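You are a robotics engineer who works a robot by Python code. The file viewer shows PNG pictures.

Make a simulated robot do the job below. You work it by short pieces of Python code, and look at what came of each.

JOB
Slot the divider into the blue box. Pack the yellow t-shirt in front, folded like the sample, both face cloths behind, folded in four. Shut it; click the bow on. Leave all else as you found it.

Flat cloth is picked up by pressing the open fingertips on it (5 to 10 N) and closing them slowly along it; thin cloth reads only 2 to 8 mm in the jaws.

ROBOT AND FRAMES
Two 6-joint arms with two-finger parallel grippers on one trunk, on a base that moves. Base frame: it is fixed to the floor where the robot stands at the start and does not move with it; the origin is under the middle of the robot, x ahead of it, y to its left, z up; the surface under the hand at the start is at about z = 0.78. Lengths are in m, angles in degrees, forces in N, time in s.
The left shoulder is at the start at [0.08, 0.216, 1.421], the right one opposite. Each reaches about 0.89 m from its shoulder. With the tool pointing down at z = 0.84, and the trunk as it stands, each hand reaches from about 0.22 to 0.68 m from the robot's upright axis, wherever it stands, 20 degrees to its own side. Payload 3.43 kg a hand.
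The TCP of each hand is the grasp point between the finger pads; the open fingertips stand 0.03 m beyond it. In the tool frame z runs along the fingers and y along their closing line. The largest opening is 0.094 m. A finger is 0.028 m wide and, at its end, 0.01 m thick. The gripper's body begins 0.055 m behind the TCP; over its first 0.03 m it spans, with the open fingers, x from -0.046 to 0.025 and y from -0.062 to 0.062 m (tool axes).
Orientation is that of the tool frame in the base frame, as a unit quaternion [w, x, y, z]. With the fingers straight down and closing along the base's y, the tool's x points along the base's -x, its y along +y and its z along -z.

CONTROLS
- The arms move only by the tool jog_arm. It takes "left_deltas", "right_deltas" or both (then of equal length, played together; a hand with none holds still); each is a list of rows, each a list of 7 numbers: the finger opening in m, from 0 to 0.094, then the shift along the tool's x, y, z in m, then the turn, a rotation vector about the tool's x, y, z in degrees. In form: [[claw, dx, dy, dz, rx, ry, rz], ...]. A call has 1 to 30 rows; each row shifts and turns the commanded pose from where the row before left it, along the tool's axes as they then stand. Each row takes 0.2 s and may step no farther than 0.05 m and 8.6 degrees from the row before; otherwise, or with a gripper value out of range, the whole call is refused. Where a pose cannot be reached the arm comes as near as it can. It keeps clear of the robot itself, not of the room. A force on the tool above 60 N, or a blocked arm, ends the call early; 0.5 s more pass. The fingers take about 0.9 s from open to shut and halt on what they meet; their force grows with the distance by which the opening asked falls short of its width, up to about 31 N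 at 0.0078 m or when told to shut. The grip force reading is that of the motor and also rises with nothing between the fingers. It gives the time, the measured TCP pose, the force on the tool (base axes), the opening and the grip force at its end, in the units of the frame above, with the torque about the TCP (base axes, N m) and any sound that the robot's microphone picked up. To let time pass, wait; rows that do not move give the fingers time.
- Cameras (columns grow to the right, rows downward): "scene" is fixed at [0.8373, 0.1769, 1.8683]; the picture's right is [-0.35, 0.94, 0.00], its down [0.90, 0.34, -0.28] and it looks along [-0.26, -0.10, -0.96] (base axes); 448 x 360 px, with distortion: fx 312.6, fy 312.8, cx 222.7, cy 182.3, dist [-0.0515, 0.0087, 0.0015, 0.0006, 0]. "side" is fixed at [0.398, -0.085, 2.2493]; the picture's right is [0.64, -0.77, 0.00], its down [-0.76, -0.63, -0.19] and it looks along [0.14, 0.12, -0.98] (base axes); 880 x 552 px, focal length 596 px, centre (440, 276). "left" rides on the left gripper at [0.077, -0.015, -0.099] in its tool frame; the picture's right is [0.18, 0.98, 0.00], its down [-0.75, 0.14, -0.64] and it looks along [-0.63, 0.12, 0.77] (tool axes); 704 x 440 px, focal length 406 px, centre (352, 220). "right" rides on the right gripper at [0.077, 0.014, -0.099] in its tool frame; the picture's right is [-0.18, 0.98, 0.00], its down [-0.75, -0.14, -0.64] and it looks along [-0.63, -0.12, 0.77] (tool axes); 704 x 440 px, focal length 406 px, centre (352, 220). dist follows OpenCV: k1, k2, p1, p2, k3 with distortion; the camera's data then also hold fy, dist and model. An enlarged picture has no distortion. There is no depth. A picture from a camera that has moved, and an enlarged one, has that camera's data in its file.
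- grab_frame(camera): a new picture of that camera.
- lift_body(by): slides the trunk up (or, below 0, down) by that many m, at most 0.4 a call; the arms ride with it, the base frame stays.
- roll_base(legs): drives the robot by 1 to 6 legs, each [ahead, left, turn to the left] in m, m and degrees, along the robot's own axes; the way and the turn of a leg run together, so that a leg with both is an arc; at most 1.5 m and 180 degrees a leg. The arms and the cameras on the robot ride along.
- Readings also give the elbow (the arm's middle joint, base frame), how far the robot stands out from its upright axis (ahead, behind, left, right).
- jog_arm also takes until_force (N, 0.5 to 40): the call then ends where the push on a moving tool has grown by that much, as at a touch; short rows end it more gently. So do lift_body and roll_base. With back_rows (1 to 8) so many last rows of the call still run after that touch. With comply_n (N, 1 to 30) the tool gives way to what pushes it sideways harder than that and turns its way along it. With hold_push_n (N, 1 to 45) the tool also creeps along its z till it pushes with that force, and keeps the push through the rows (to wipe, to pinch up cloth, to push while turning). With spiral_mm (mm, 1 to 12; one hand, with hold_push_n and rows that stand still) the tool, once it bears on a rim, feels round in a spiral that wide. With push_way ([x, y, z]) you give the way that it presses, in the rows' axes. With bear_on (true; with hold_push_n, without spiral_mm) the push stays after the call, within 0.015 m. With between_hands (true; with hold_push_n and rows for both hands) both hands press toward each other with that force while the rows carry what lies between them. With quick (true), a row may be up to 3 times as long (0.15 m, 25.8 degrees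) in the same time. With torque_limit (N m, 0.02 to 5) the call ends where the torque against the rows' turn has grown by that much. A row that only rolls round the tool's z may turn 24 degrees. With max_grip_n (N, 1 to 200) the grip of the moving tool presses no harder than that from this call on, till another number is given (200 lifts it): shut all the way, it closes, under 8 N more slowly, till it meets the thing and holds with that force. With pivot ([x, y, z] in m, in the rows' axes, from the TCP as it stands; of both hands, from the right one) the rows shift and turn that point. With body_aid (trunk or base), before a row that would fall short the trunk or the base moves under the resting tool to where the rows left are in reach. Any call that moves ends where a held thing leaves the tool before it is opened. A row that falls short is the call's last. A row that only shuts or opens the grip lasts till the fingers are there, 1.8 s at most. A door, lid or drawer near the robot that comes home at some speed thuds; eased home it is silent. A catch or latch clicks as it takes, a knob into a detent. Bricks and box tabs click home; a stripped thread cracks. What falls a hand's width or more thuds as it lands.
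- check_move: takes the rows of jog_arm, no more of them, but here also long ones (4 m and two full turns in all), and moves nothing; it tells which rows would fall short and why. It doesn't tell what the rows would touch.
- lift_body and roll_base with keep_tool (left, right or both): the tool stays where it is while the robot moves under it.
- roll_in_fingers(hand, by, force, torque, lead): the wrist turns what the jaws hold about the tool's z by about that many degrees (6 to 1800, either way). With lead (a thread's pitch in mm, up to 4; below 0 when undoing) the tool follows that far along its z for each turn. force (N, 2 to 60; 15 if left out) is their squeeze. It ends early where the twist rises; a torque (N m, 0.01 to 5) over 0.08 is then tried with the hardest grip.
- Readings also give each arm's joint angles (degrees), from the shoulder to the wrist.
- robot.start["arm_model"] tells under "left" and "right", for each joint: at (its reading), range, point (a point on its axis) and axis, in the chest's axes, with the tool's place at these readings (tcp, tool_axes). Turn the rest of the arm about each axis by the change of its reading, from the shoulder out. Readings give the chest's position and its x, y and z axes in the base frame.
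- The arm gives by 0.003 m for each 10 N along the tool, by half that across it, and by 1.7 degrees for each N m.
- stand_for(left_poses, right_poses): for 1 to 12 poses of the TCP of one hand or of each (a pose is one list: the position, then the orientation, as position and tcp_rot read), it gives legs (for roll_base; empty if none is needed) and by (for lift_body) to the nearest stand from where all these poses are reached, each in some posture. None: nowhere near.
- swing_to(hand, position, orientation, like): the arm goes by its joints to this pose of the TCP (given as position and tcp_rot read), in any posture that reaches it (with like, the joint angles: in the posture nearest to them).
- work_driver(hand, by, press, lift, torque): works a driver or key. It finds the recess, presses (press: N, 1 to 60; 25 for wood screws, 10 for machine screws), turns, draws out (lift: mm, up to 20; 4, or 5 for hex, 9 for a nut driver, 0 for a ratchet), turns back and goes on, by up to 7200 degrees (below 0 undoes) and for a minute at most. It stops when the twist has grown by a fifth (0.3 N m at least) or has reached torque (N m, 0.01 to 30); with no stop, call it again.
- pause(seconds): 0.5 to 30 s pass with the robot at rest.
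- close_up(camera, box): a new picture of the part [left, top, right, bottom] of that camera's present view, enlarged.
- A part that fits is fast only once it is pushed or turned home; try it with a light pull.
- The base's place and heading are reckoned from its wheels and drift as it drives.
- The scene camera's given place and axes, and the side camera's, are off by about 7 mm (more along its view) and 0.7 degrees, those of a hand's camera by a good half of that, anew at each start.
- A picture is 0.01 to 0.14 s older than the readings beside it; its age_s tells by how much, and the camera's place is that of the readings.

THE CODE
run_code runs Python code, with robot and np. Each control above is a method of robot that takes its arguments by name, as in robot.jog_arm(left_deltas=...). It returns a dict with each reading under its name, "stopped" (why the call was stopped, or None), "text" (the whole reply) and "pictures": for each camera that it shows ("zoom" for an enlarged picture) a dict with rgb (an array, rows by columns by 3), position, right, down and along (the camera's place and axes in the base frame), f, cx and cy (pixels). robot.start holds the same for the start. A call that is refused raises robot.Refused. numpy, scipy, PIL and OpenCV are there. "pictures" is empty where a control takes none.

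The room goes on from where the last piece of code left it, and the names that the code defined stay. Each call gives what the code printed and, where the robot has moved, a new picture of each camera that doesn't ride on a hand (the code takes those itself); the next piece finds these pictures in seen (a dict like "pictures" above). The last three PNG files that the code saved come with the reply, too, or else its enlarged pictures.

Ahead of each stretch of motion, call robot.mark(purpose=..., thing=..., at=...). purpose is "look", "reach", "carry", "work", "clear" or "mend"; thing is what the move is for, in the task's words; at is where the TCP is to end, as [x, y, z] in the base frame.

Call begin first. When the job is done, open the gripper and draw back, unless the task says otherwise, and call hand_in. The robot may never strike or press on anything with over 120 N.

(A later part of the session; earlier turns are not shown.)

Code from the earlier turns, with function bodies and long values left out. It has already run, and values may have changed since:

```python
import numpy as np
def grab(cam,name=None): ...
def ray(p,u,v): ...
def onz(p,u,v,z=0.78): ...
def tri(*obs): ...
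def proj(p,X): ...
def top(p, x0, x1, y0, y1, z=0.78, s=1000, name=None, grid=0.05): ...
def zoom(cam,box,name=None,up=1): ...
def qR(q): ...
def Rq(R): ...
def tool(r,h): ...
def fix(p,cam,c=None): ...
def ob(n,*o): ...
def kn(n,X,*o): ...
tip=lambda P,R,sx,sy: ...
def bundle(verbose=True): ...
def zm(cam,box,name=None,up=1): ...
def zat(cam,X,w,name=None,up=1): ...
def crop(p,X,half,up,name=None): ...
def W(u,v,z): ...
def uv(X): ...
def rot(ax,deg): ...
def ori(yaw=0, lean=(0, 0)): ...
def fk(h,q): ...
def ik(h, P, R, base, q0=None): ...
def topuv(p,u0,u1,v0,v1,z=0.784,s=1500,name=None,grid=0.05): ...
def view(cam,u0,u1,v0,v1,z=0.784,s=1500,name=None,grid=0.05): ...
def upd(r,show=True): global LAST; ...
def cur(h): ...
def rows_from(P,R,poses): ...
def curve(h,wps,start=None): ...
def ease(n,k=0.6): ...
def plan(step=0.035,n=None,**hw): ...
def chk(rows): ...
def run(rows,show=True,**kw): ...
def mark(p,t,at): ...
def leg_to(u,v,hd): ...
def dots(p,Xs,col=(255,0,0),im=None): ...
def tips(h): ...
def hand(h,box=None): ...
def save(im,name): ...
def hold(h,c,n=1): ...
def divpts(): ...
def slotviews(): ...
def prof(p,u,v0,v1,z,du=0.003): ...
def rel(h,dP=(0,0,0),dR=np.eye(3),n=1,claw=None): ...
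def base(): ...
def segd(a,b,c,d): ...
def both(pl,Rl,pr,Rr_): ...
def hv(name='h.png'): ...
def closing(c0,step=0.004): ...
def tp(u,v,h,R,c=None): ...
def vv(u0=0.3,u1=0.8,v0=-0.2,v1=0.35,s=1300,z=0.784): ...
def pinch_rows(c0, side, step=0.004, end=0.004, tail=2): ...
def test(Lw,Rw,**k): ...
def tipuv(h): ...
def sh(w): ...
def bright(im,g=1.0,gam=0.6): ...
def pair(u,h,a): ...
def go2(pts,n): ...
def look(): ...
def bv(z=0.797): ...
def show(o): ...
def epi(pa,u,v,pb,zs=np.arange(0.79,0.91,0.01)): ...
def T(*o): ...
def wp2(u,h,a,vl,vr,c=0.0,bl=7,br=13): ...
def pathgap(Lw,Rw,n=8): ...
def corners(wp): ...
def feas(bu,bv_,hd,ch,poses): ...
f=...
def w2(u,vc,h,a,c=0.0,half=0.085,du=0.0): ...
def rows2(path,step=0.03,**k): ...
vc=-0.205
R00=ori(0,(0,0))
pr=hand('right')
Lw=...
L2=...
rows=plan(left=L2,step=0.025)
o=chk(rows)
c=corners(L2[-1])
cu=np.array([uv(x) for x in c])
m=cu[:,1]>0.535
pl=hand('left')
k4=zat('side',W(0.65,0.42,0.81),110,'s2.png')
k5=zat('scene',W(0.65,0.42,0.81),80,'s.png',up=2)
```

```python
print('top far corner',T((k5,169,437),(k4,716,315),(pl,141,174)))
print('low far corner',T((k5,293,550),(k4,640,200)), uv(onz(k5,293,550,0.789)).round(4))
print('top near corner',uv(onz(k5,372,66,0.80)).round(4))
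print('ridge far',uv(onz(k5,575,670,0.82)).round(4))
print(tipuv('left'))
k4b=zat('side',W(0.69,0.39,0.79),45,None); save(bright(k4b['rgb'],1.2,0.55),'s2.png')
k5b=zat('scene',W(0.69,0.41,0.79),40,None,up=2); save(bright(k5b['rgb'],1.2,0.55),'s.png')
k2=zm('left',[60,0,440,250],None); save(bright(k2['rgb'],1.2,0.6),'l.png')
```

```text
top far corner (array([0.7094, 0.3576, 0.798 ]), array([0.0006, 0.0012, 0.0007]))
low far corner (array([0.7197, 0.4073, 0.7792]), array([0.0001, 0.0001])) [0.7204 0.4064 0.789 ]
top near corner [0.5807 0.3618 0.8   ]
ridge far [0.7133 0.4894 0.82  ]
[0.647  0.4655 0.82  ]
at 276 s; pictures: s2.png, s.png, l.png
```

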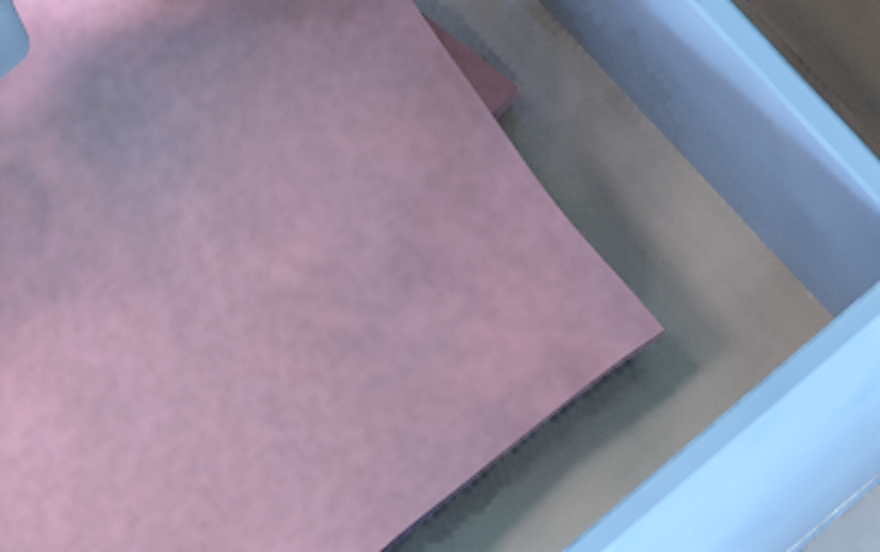

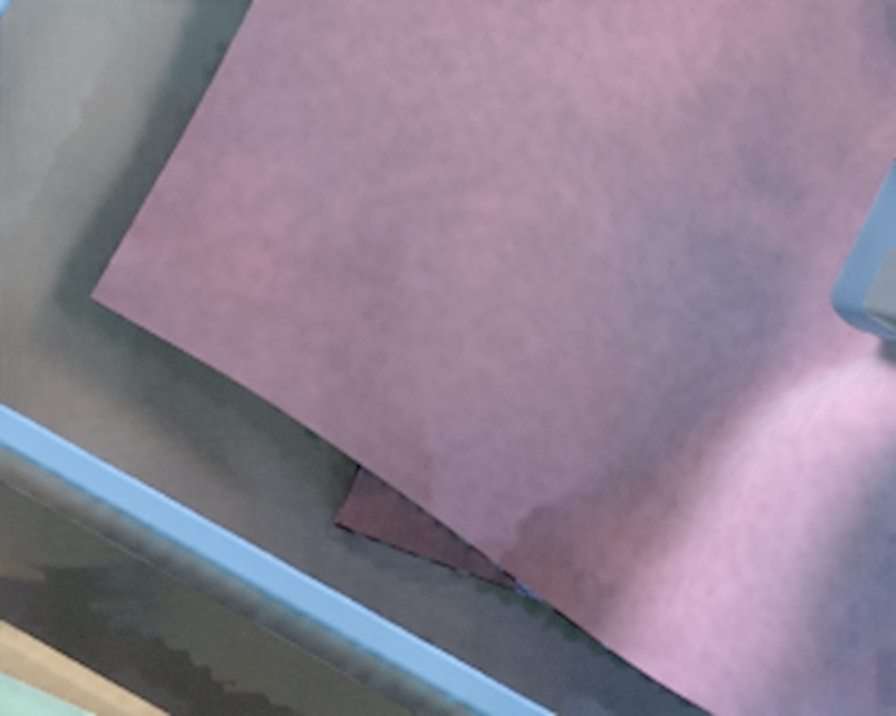

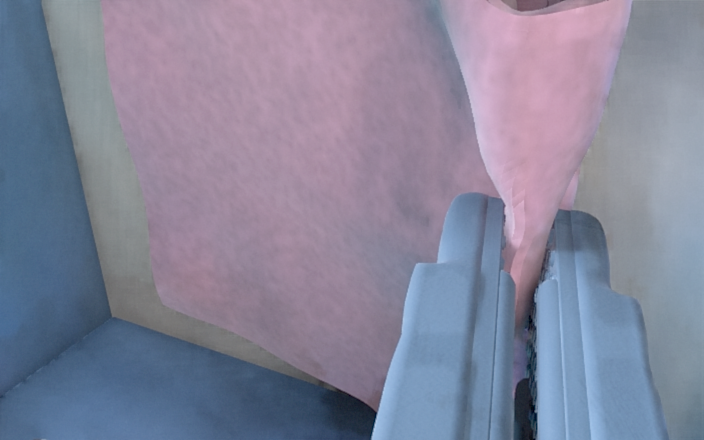

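```python
mark('carry','pink face cloth',W(0.648,0.496,0.838))
L2=[tp(0.648,0.480,0.034,ori(0,(0,0)),0.0),tp(0.648,0.503,0.029,ori(0,(0,13)),0.0)]
def lidgap(wp):
    cu=np.array([uv(x) for x in corners(wp)])
    m=cu[:,2]>0.861
    return (0.552+(cu[m,2]-0.865)*0.1716-cu[m,1]).min()
print([round(lidgap(w),4) for w in L2])
rows=plan(left=L2,step=0.012)
o=chk(rows)
if 'every row' in o['text']: r=run(rows)
k2=zm('left',[60,0,640,360],None); save(bright(k2['rgb'],1.2,0.6),'l.png')
k4=zat('side',W(0.65,0.44,0.81),110,None); save(bright(k4['rgb'],1.1,0.65),'s2.png')
k5=zat('scene',W(0.65,0.44,0.81),80,None,up=2); save(bright(k5['rgb'],1.1,0.65),'s.png')
```

```text
[np.float64(0.0158), np.float64(0.0147)]
every row is in reach
t 278.9 stopped None chest [0.1242, -0.1325, 1.3904]
  left [0.6477 0.4951 0.8381] F [4.8, -0.6, 3.0] T [-0.14, 0.69, 0.11] gap 0.0083 g 31.7 q [54.7, 31.2, 0.0, 54.4, -9.6, -77.0, -41.9]
  right [ 0.5277 -0.3857  0.8902] F [0.2, 0.1, 0.5] T [-0.06, 0.12, 0.02] gap 0.0335 g 0.1 q [-3.3, -3.0, 0.0, 111.8, 0.9, -103.0, -97.8]
at 279 s; pictures: scene, side, l.png, s2.png, s.png
```

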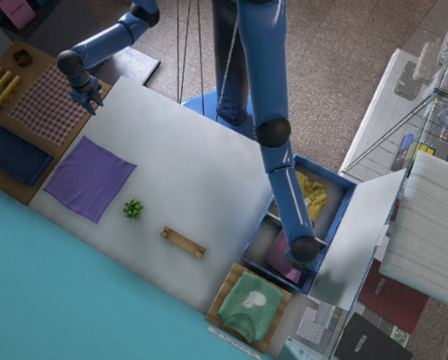

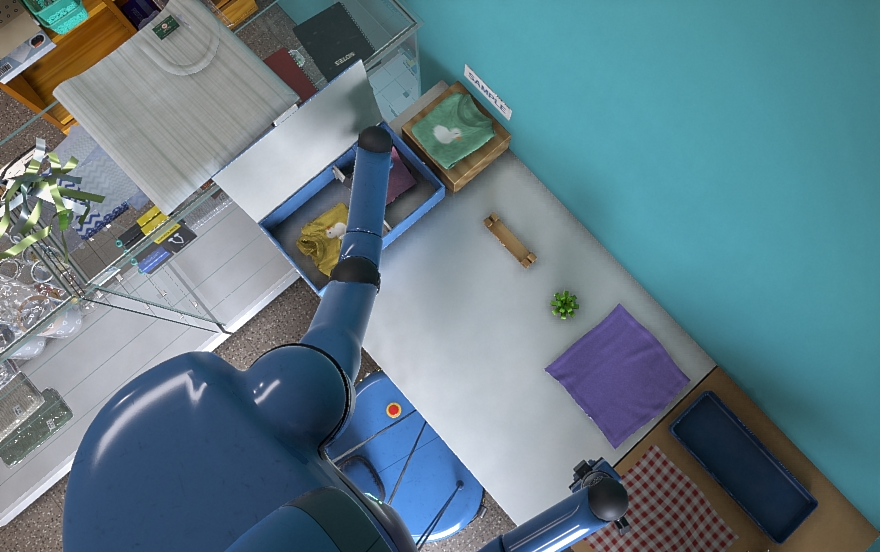

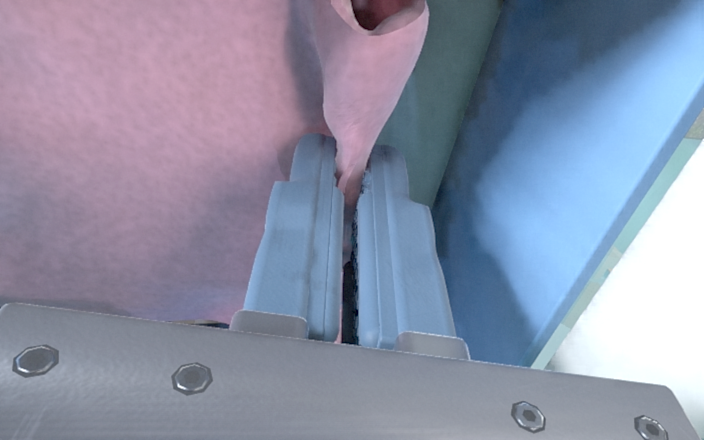

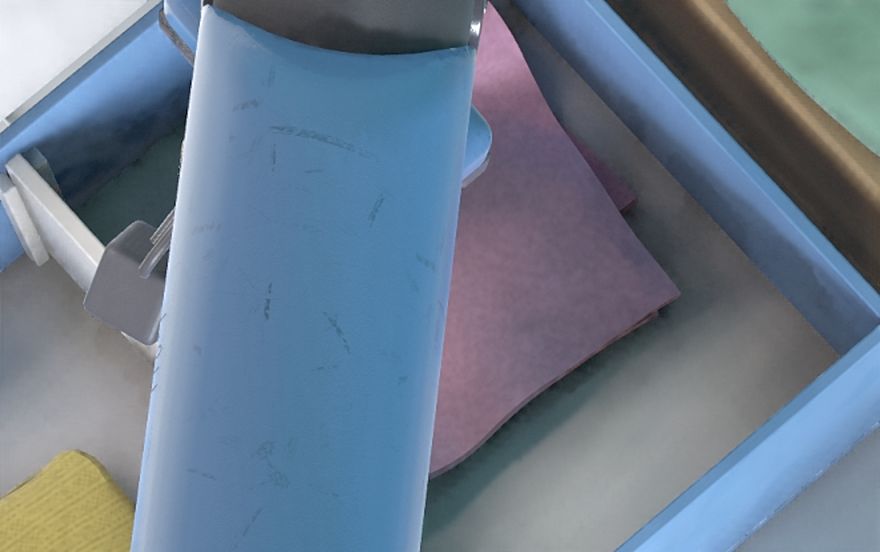

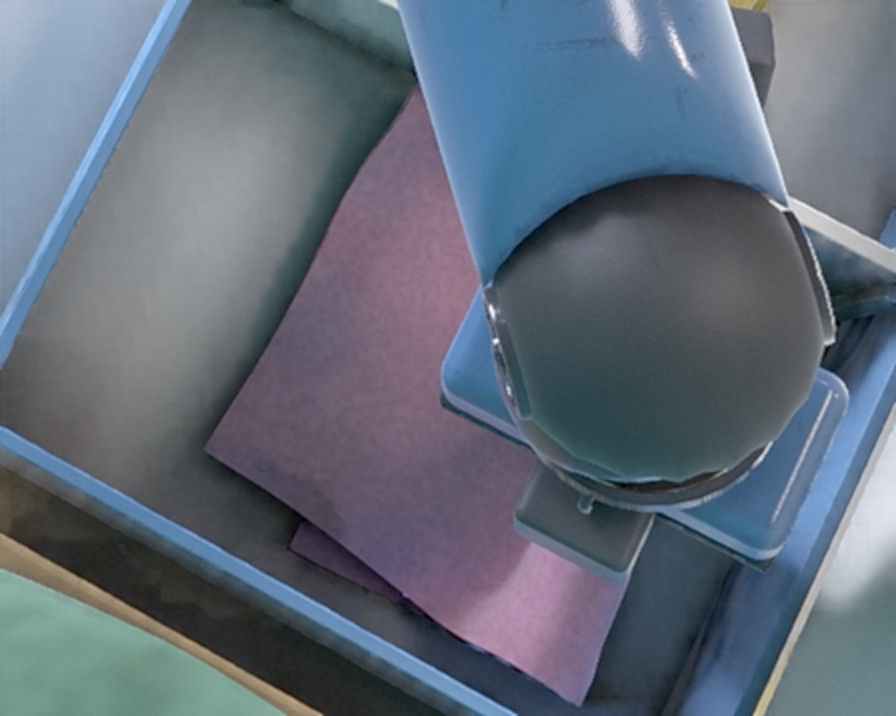

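```python
mark('clear','pink face cloth',W(0.645,0.46,0.92))
L2=[tp(0.648,0.513,0.034,ori(0,(0,15)),0.03),tp(0.648,0.513,0.062,ori(0,(0,15)),0.03),tp(0.635,0.455,0.105,ori(0,(6,8)),0.03)]
print([round(lidgap(w),4) for w in L2])
rows=plan(left=L2,step=0.02)
for x in rows['left']: x[0]=0.03
rows['left']=[[0.03,0,0,0,0,0,0]]+rows['left']
o=chk(rows)
if 'every row' in o['text']: r=run(rows)
pl=hand('left'); save(bright(pl['rgb'],1.2,0.6),'l.png')
k4=zat('side',W(0.65,0.44,0.81),110,None); save(bright(k4['rgb'],1.1,0.65),'s2.png')
k5=zat('scene',W(0.65,0.44,0.81),80,None,up=2); save(bright(k5['rgb'],1.1,0.65),'s.png')
```

```text
[np.float64(0.0092), np.float64(0.014), np.float64(0.0661)]
every row is in reach
t 281.2 stopped None chest [0.124, -0.1328, 1.3905]
  left [0.6313 0.4512 0.915 ] F [3.2, 2.6, -0.4] T [-0.39, 0.55, -0.14] gap 0.0302 g 0.0 q [55.5, 22.0, 0.0, 83.3, -1.6, -95.3, -44.6]
  right [ 0.5276 -0.3858  0.8902] F [0.2, 0.0, 0.5] T [-0.05, 0.12, 0.02] gap 0.0335 g 0.1 q [-3.3, -3.0, 0.0, 111.8, 0.8, -103.0, -97.8]
at 281 s; pictures: scene, side, l.png, s2.png, s.png
```

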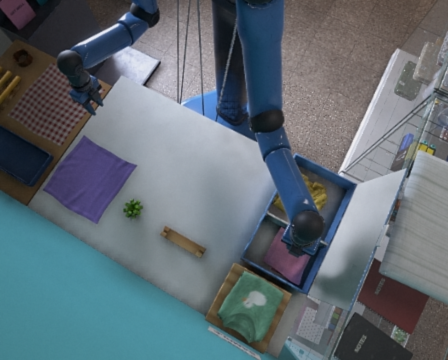

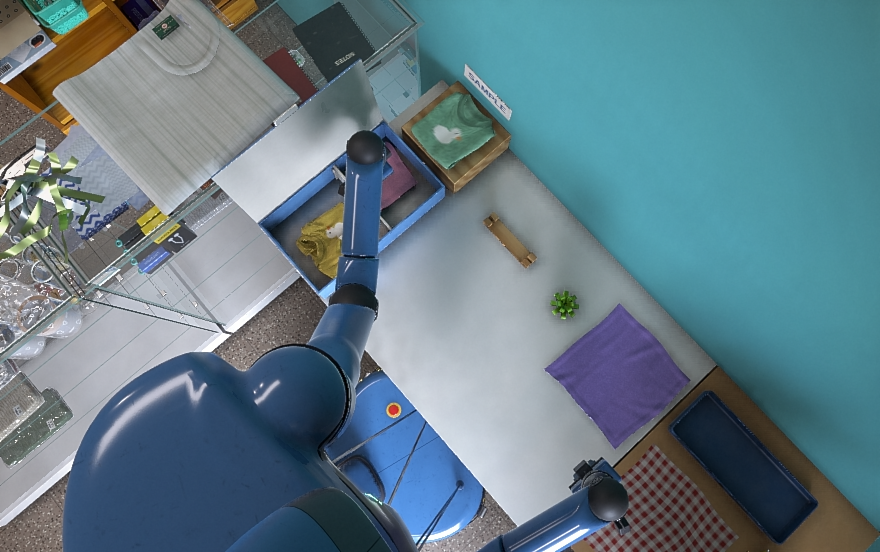

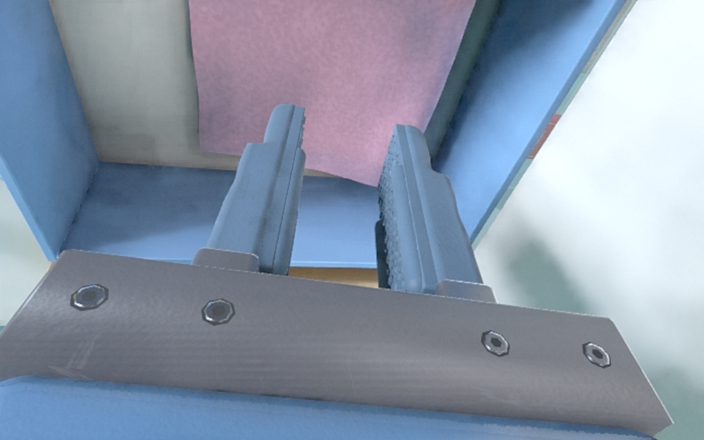

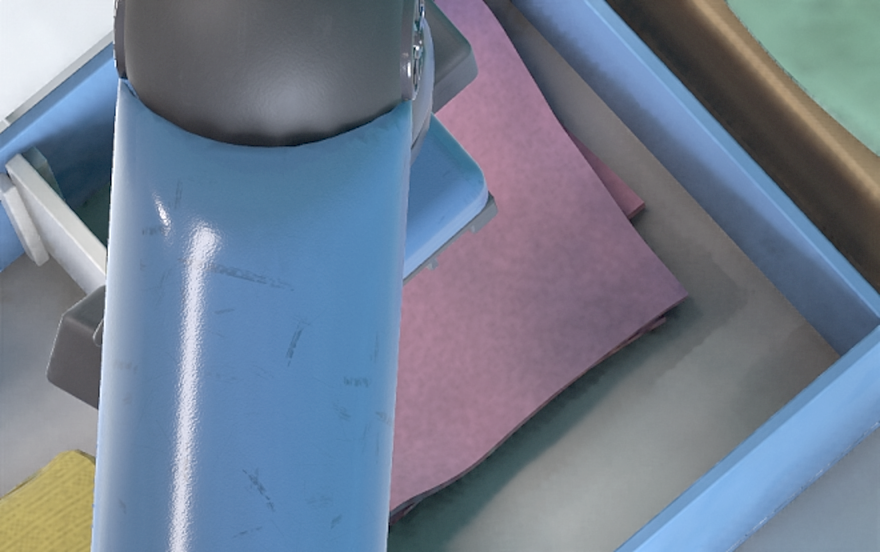

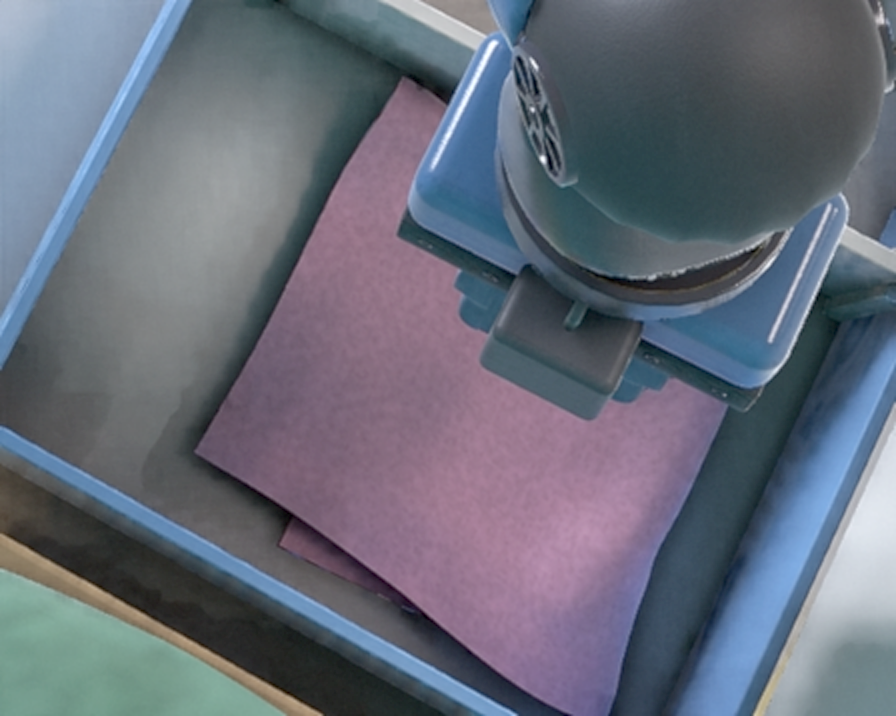

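```python
print('top far',T((k5,195,452),(k4,688,296),(pl,200,151)),'low far',uv(onz(k5,278,545,0.789)).round(4),'top near',uv(onz(k5,405,78,0.80)).round(4))
print('fold', [uv(onz(k5,*p,0.805)).round(3) for p in [(725,405),(660,555),(612,700)]], [uv(onz(pl,*p,0.805)).round(3) for p in [(475,5),(425,128),(378,186)]])
k4b=zat('side',W(0.62,0.39,0.79),60,None); save(bright(k4b['rgb'],1.2,0.55),'s2.png')
k5b=zat('scene',W(0.70,0.47,0.79),50,None,up=2); save(bright(k5b['rgb'],1.2,0.55),'s.png')
```

```text
top far (array([0.7086, 0.3892, 0.7972]), array([0.0003, 0.0016, 0.0015])) low far [0.7203 0.4238 0.789 ] top near [0.5783 0.3949 0.8   ]
fold [array([0.621, 0.521, 0.805]), array([0.67 , 0.522, 0.805]), array([0.714, 0.526, 0.805])] [array([0.603, 0.523, 0.805]), array([0.673, 0.521, 0.805]), array([0.722, 0.504, 0.805])]
at 281 s; pictures: s2.png, s.png
```

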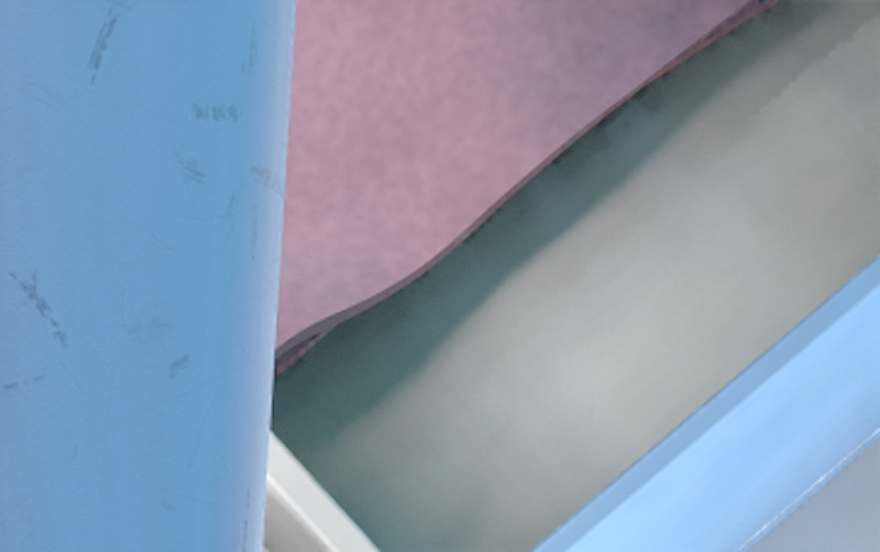

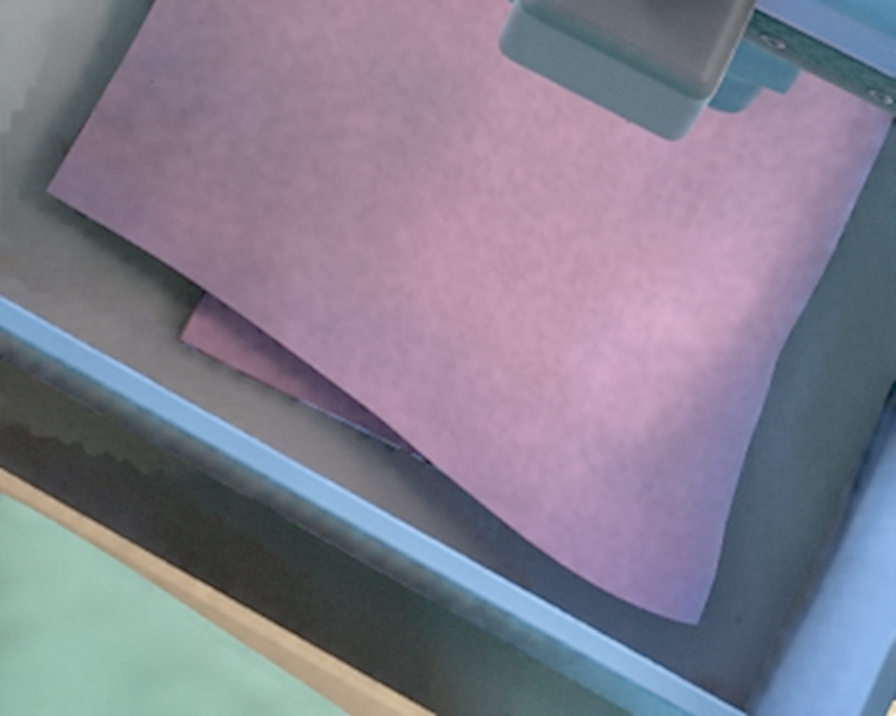

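```python
mark('work','pink face cloth',W(0.655,0.478,0.826))
Rp=ori(0,(0,3))
rows=plan(left=[tp(0.653,0.451,0.05,ori(0,(1,4)),0.03),tp(0.655,0.451,0.020,Rp,0.03)],step=0.028)
print(lidgap(tp(0.655,0.481,0.014,Rp,0.03)))
r=run(rows,show=False)
rows={'left':[[0.03,0,0,0,0,0,0]]*3+[[0.03,0,0.007,0,0,0,0]]*4}
r=run(rows,hold_push_n=4)
print(tipuv('left'))
k2=zm('left',[0,0,704,330],None); save(bright(k2['rgb'],1.2,0.6),'l.png')
k4=zat('side',W(0.65,0.44,0.81),110,None); save(bright(k4['rgb'],1.1,0.65),'s2.png')
k5=zat('scene',W(0.65,0.44,0.81),80,None,up=2); save(bright(k5['rgb'],1.1,0.65),'s.png')
```

```text
0.016472748225456857
t 284.3 stopped None chest [0.1238, -0.133, 1.3904]
  left [0.6552 0.4771 0.8313] F [0.9, -2.6, 1.8] T [0.14, -0.03, -0.14] gap 0.0302 g 0.0 q [55.6, 35.4, 0.0, 46.6, -1.9, -79.9, -44.3]
  right [ 0.5275 -0.386   0.8902] F [0.7, 0.4, 0.6] T [-0.1, 0.18, 0.01] gap 0.0335 g 0.1 q [-3.3, -3.0, 0.0, 111.8, 0.9, -103.0, -97.8]
[0.6553 0.4785 0.8013]
at 284 s; pictures: scene, side, l.png, s2.png, s.png
```

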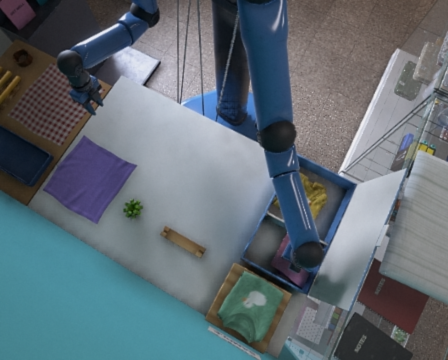

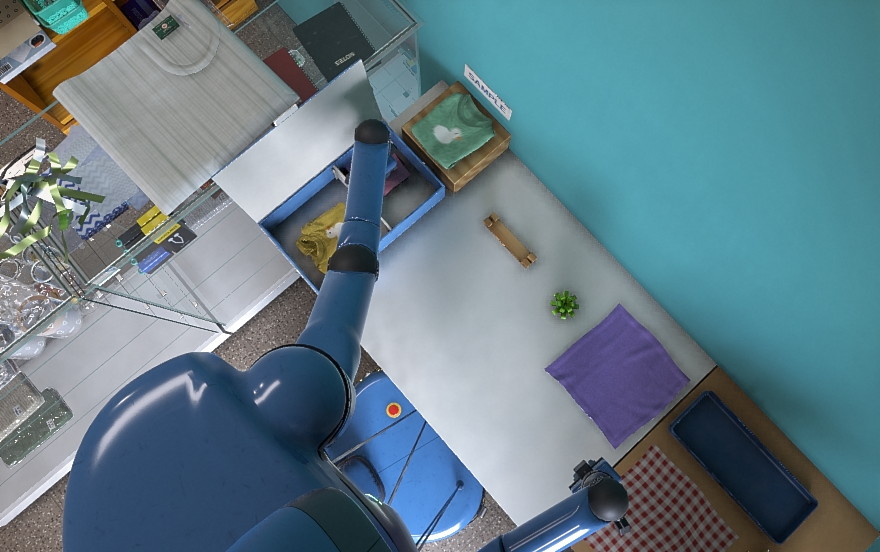

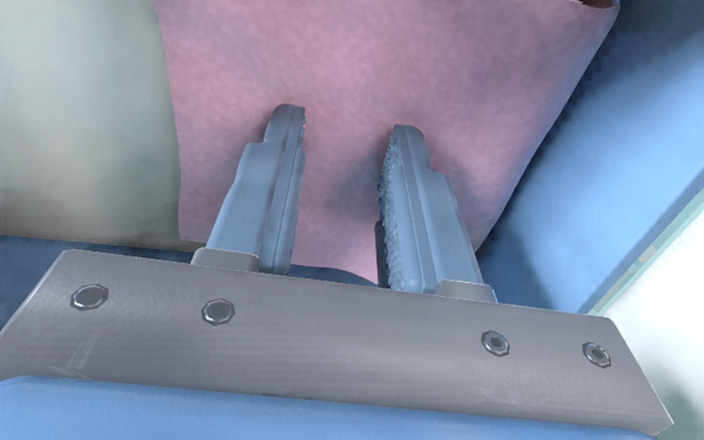

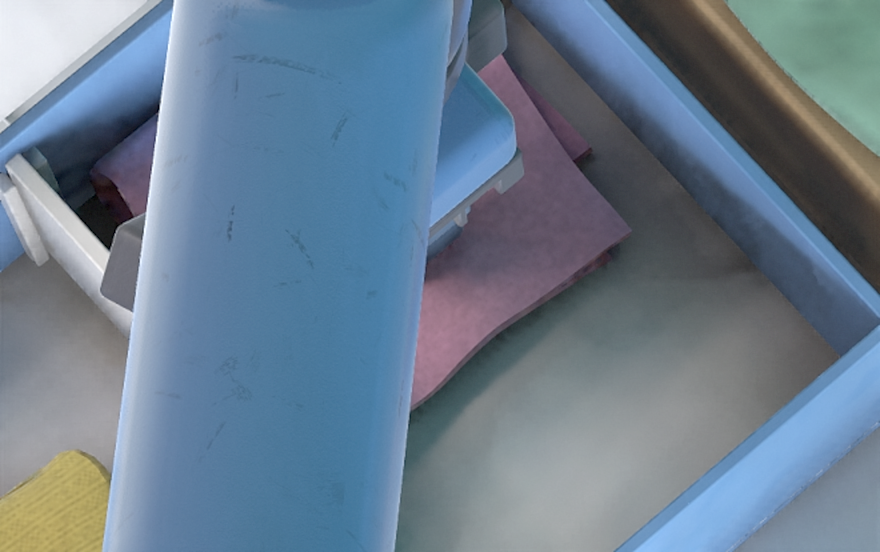

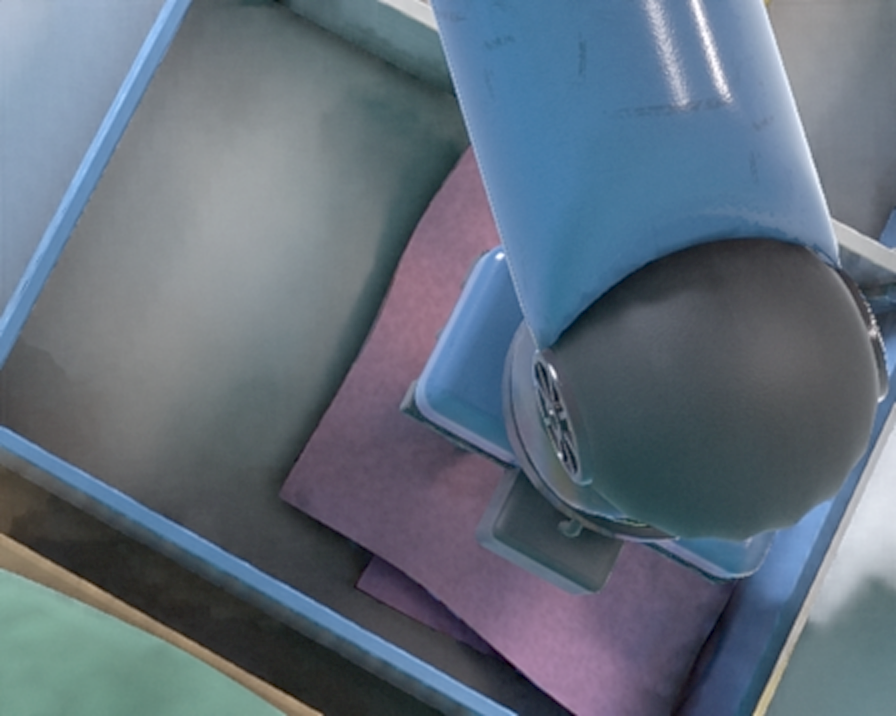

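```python
mark('mend','pink face cloth',W(0.655,0.438,0.83))
rows={'left':[[0.03,0,-0.008,0,0,0,0]]*5}
r=run(rows,hold_push_n=4)
rows=plan(left=[tp(0.656,0.438,0.036,ori(0,(0,5)),0.03),tp(0.662,0.432,0.052,ori(0,(0,8)),0.08)],n=4)
r=run(rows)
pl=hand('left'); save(bright(pl['rgb'],1.2,0.6),'l.png')
k4=zat('side',W(0.65,0.44,0.81),110,None); save(bright(k4['rgb'],1.1,0.65),'s2.png')
k5=zat('scene',W(0.65,0.44,0.81),80,None,up=2); save(bright(k5['rgb'],1.1,0.65),'s.png')
```

```text
t 285.7 stopped None chest [0.1234, -0.1329, 1.3905]
  left [0.6556 0.4392 0.8297] F [1.4, 3.2, 3.2] T [-0.06, 0.38, -0.04] gap 0.0299 g 0.1 q [52.5, 29.1, 0.0, 57.2, -2.2, -83.9, -41.2]
  right [ 0.5272 -0.386   0.8903] F [0.6, 0.3, 0.7] T [-0.09, 0.17, 0.01] gap 0.0335 g 0.1 q [-3.3, -3.0, 0.0, 111.8, 0.8, -103.0, -97.8]
t 286.9 stopped None chest [0.1243, -0.1327, 1.3904]
  left [0.6623 0.4261 0.8591] F [1.8, 0.1, -1.2] T [-0.01, 0.13, -0.04] gap 0.0796 g 0.1 q [49.4, 26.0, 0.0, 67.3, -6.0, -89.0, -38.5]
  right [ 0.5278 -0.3858  0.8903] F [0.6, 0.4, 0.6] T [-0.1, 0.17, 0.01] gap 0.0335 g 0.1 q [-3.3, -3.0, 0.0, 111.8, 0.8, -103.0, -97.8]
at 287 s; pictures: scene, side, l.png, s2.png, s.png
```

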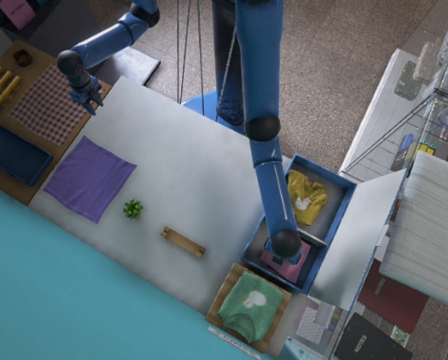

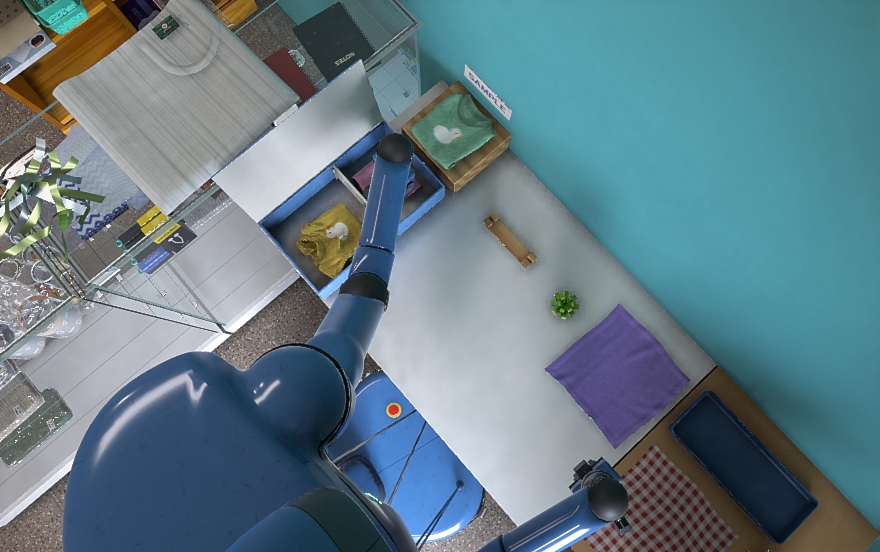

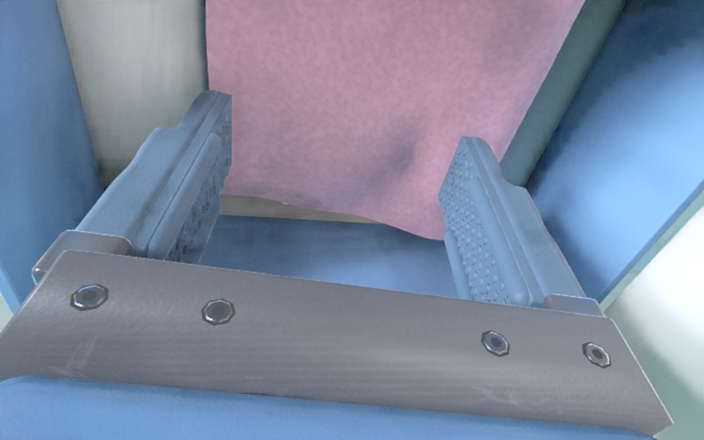

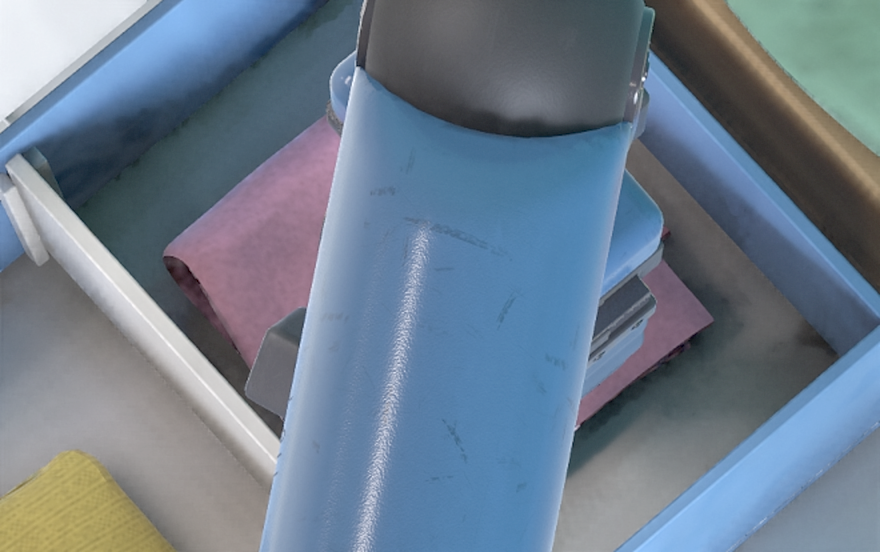

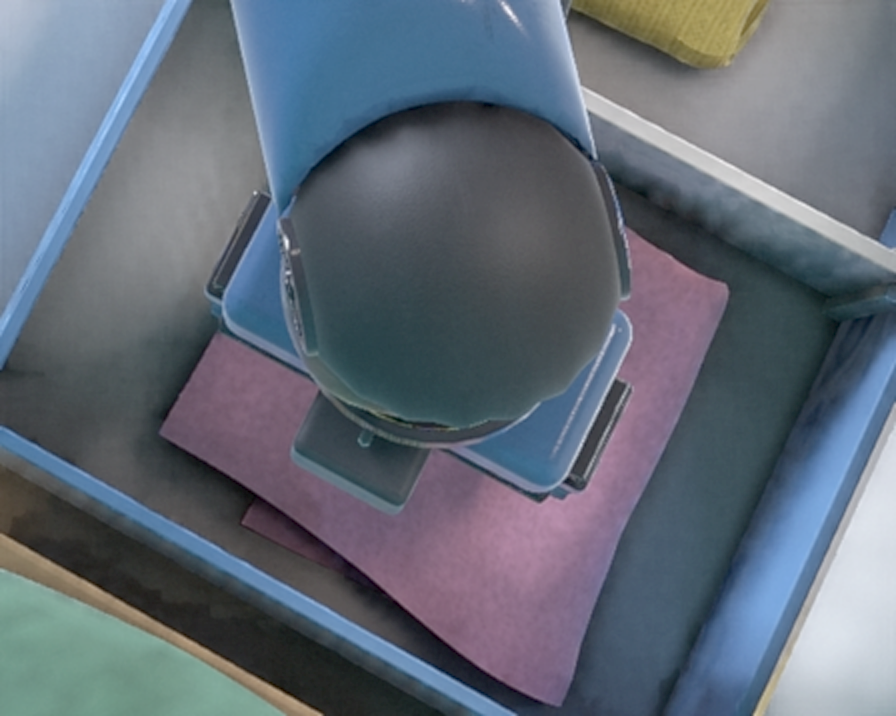

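```python
print('near fold end',T((k5,727,288),(k4,166,255)))
print('top far',T((k5,159,432),(k4,714,320)),'low far',uv(onz(k5,242,523,0.789)).round(4))
print('top edge',[uv(onz(pl,*p,0.796)).round(4) for p in [(207,5),(208,85)]],uv(onz(k4,585,420,0.796)).round(4))
for z in (0.805,0.815,0.825): print(z,[uv(onz(k5,*p,z)).round(3) for p in [(630,520),(563,706),(500,680)]],[uv(onz(pl,*p,z)).round(3) for p in [(583,5),(502,160),(440,238)]])
```

```text
near fold end (array([0.5903, 0.5059, 0.8066]), array([0.0006, 0.0006]))
top far (array([0.7087, 0.3772, 0.7949]), array([0., 0.])) low far [0.7198 0.4115 0.789 ]
top edge [array([0.6294, 0.3796, 0.796 ]), array([0.6583, 0.3788, 0.796 ])] [0.6559 0.3791 0.796 ]
0.805 [array([0.665, 0.51 , 0.805]), array([0.722, 0.515, 0.805]), array([0.724, 0.496, 0.805])] [array([0.606, 0.513, 0.805]), array([0.673, 0.511, 0.805]), array([0.725, 0.497, 0.805])]
0.815 [array([0.666, 0.508, 0.815]), array([0.723, 0.513, 0.815]), array([0.725, 0.494, 0.815])] [array([0.605, 0.506, 0.815]), array([0.668, 0.504, 0.815]), array([0.716, 0.491, 0.815])]
0.825 [array([0.667, 0.506, 0.825]), array([0.723, 0.511, 0.825]), array([0.726, 0.492, 0.825])] [array([0.604, 0.498, 0.825]), array([0.662, 0.497, 0.825]), array([0.707, 0.485, 0.825])]
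at 287 s; pictures: none, as the robot has not moved
```

```python
Rp=ori(0,(0,6.8))
mark('mend','pink face cloth',W(0.66,0.457,0.829))
rows=plan(left=[tp(0.660,0.4395,0.021,Rp,0.094)],n=3)
print(lidgap(tp(0.66,0.465,0.018,Rp,0.094)))
r=run(rows,show=False)
rows={'left':[[0.094,0,0,0,0,0,0]]*3+[[0.094,0,0.006,0.0007,0,0,0]]*4}
r=run(rows,hold_push_n=4)
print(tipuv('left'))
pl=hand('left'); save(bright(pl['rgb'],1.2,0.6),'l.png')
k4=zat('side',W(0.65,0.44,0.81),110,None); save(bright(k4['rgb'],1.1,0.65),'s2.png')
k5=zat('scene',W(0.65,0.44,0.81),80,None,up=2); save(bright(k5['rgb'],1.1,0.65),'s.png')
```

```text
0.03974639420429582
t 289.8 stopped None chest [0.1238, -0.1328, 1.3904]
  left [0.6597 0.4599 0.8306] F [1.1, -1.6, 3.8] T [-0.06, 0.11, -0.04] gap 0.0936 g 0.7 q [52.8, 31.0, 0.0, 54.0, -4.9, -80.3, -41.1]
  right [ 0.5275 -0.3858  0.8903] F [0.6, 0.5, 0.6] T [-0.11, 0.17, 0.0] gap 0.0335 g 0.1 q [-3.3, -3.0, 0.0, 111.8, 0.9, -103.0, -97.8]
[0.6598 0.4633 0.8008]
at 290 s; pictures: scene, side, l.png, s2.png, s.png
```

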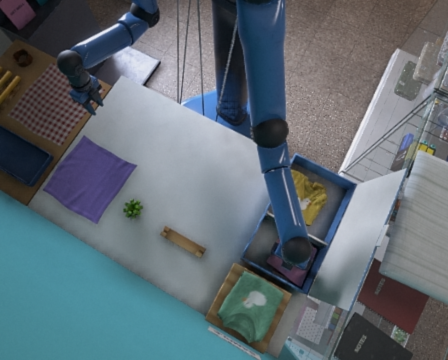

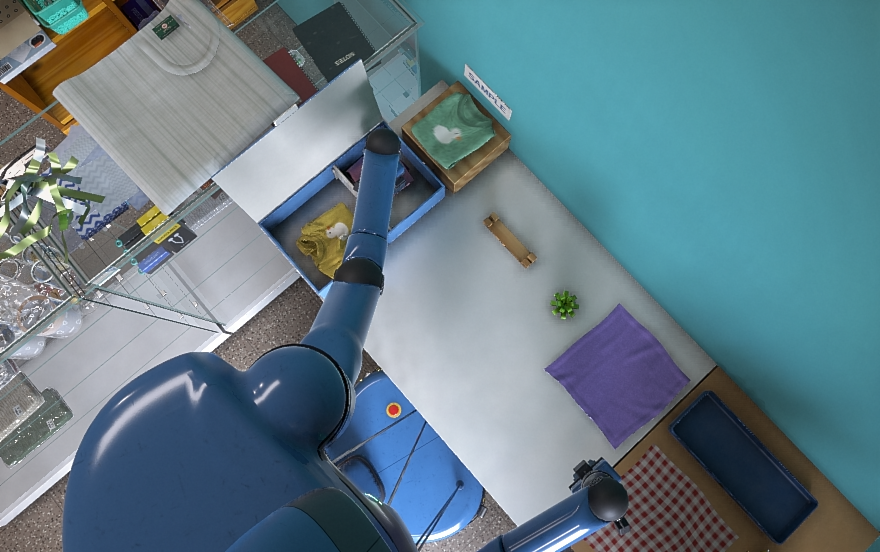

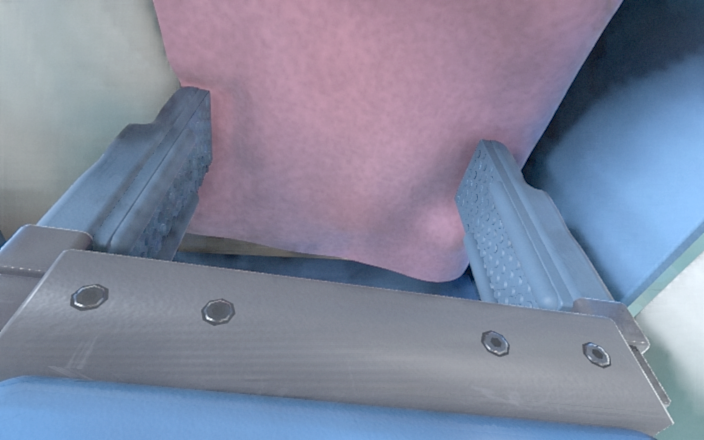

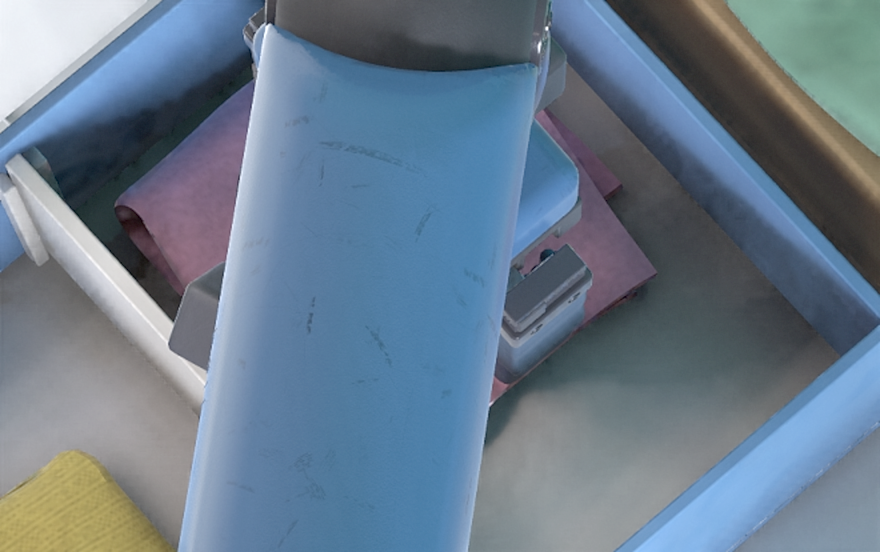

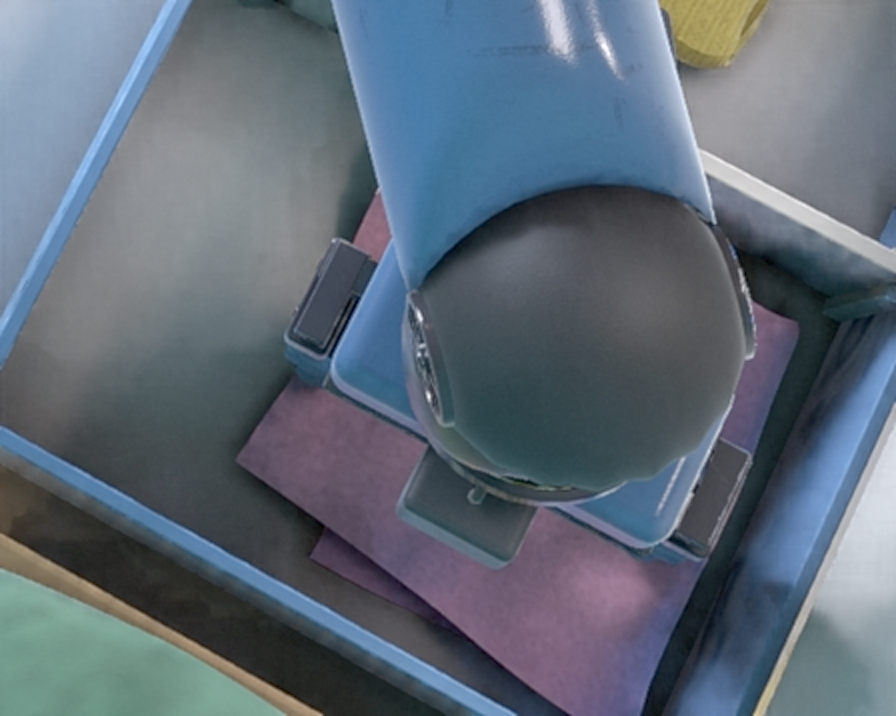

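```python
mark('mend','pink face cloth',W(0.668,0.385,0.87))
rows=plan(left=[tp(0.661,0.455,0.052,ori(8,(0,5)),0.085),tp(0.668,0.380,0.058,ori(90,(0,0)),0.038)],step=0.03)
print(len(rows['left']))
o=chk(rows)
if 'every row' in o['text']: r=run(rows)
pl=hand('left'); save(bright(pl['rgb'],1.2,0.6),'l.png')
k4=zat('side',W(0.65,0.44,0.81),110,None); save(bright(k4['rgb'],1.1,0.65),'s2.png')
k5=zat('scene',W(0.65,0.44,0.81),80,None,up=2); save(bright(k5['rgb'],1.1,0.65),'s.png')
```

```text
16
every row is in reach
t 293.5 stopped None chest [0.1242, -0.1327, 1.3905]
  left [0.6686 0.3804 0.8673] F [1.7, 0.7, 0.5] T [-0.08, 0.28, 0.02] gap 0.0374 g 0.0 q [47.3, 24.6, 0.0, 71.3, -0.2, -96.0, 53.9]
  right [ 0.5277 -0.3857  0.8902] F [0.6, 0.4, 0.7] T [-0.12, 0.16, 0.01] gap 0.0335 g 0.1 q [-3.3, -3.0, 0.0, 111.8, 0.9, -103.0, -97.8]
at 293 s; pictures: scene, side, l.png, s2.png, s.png
```

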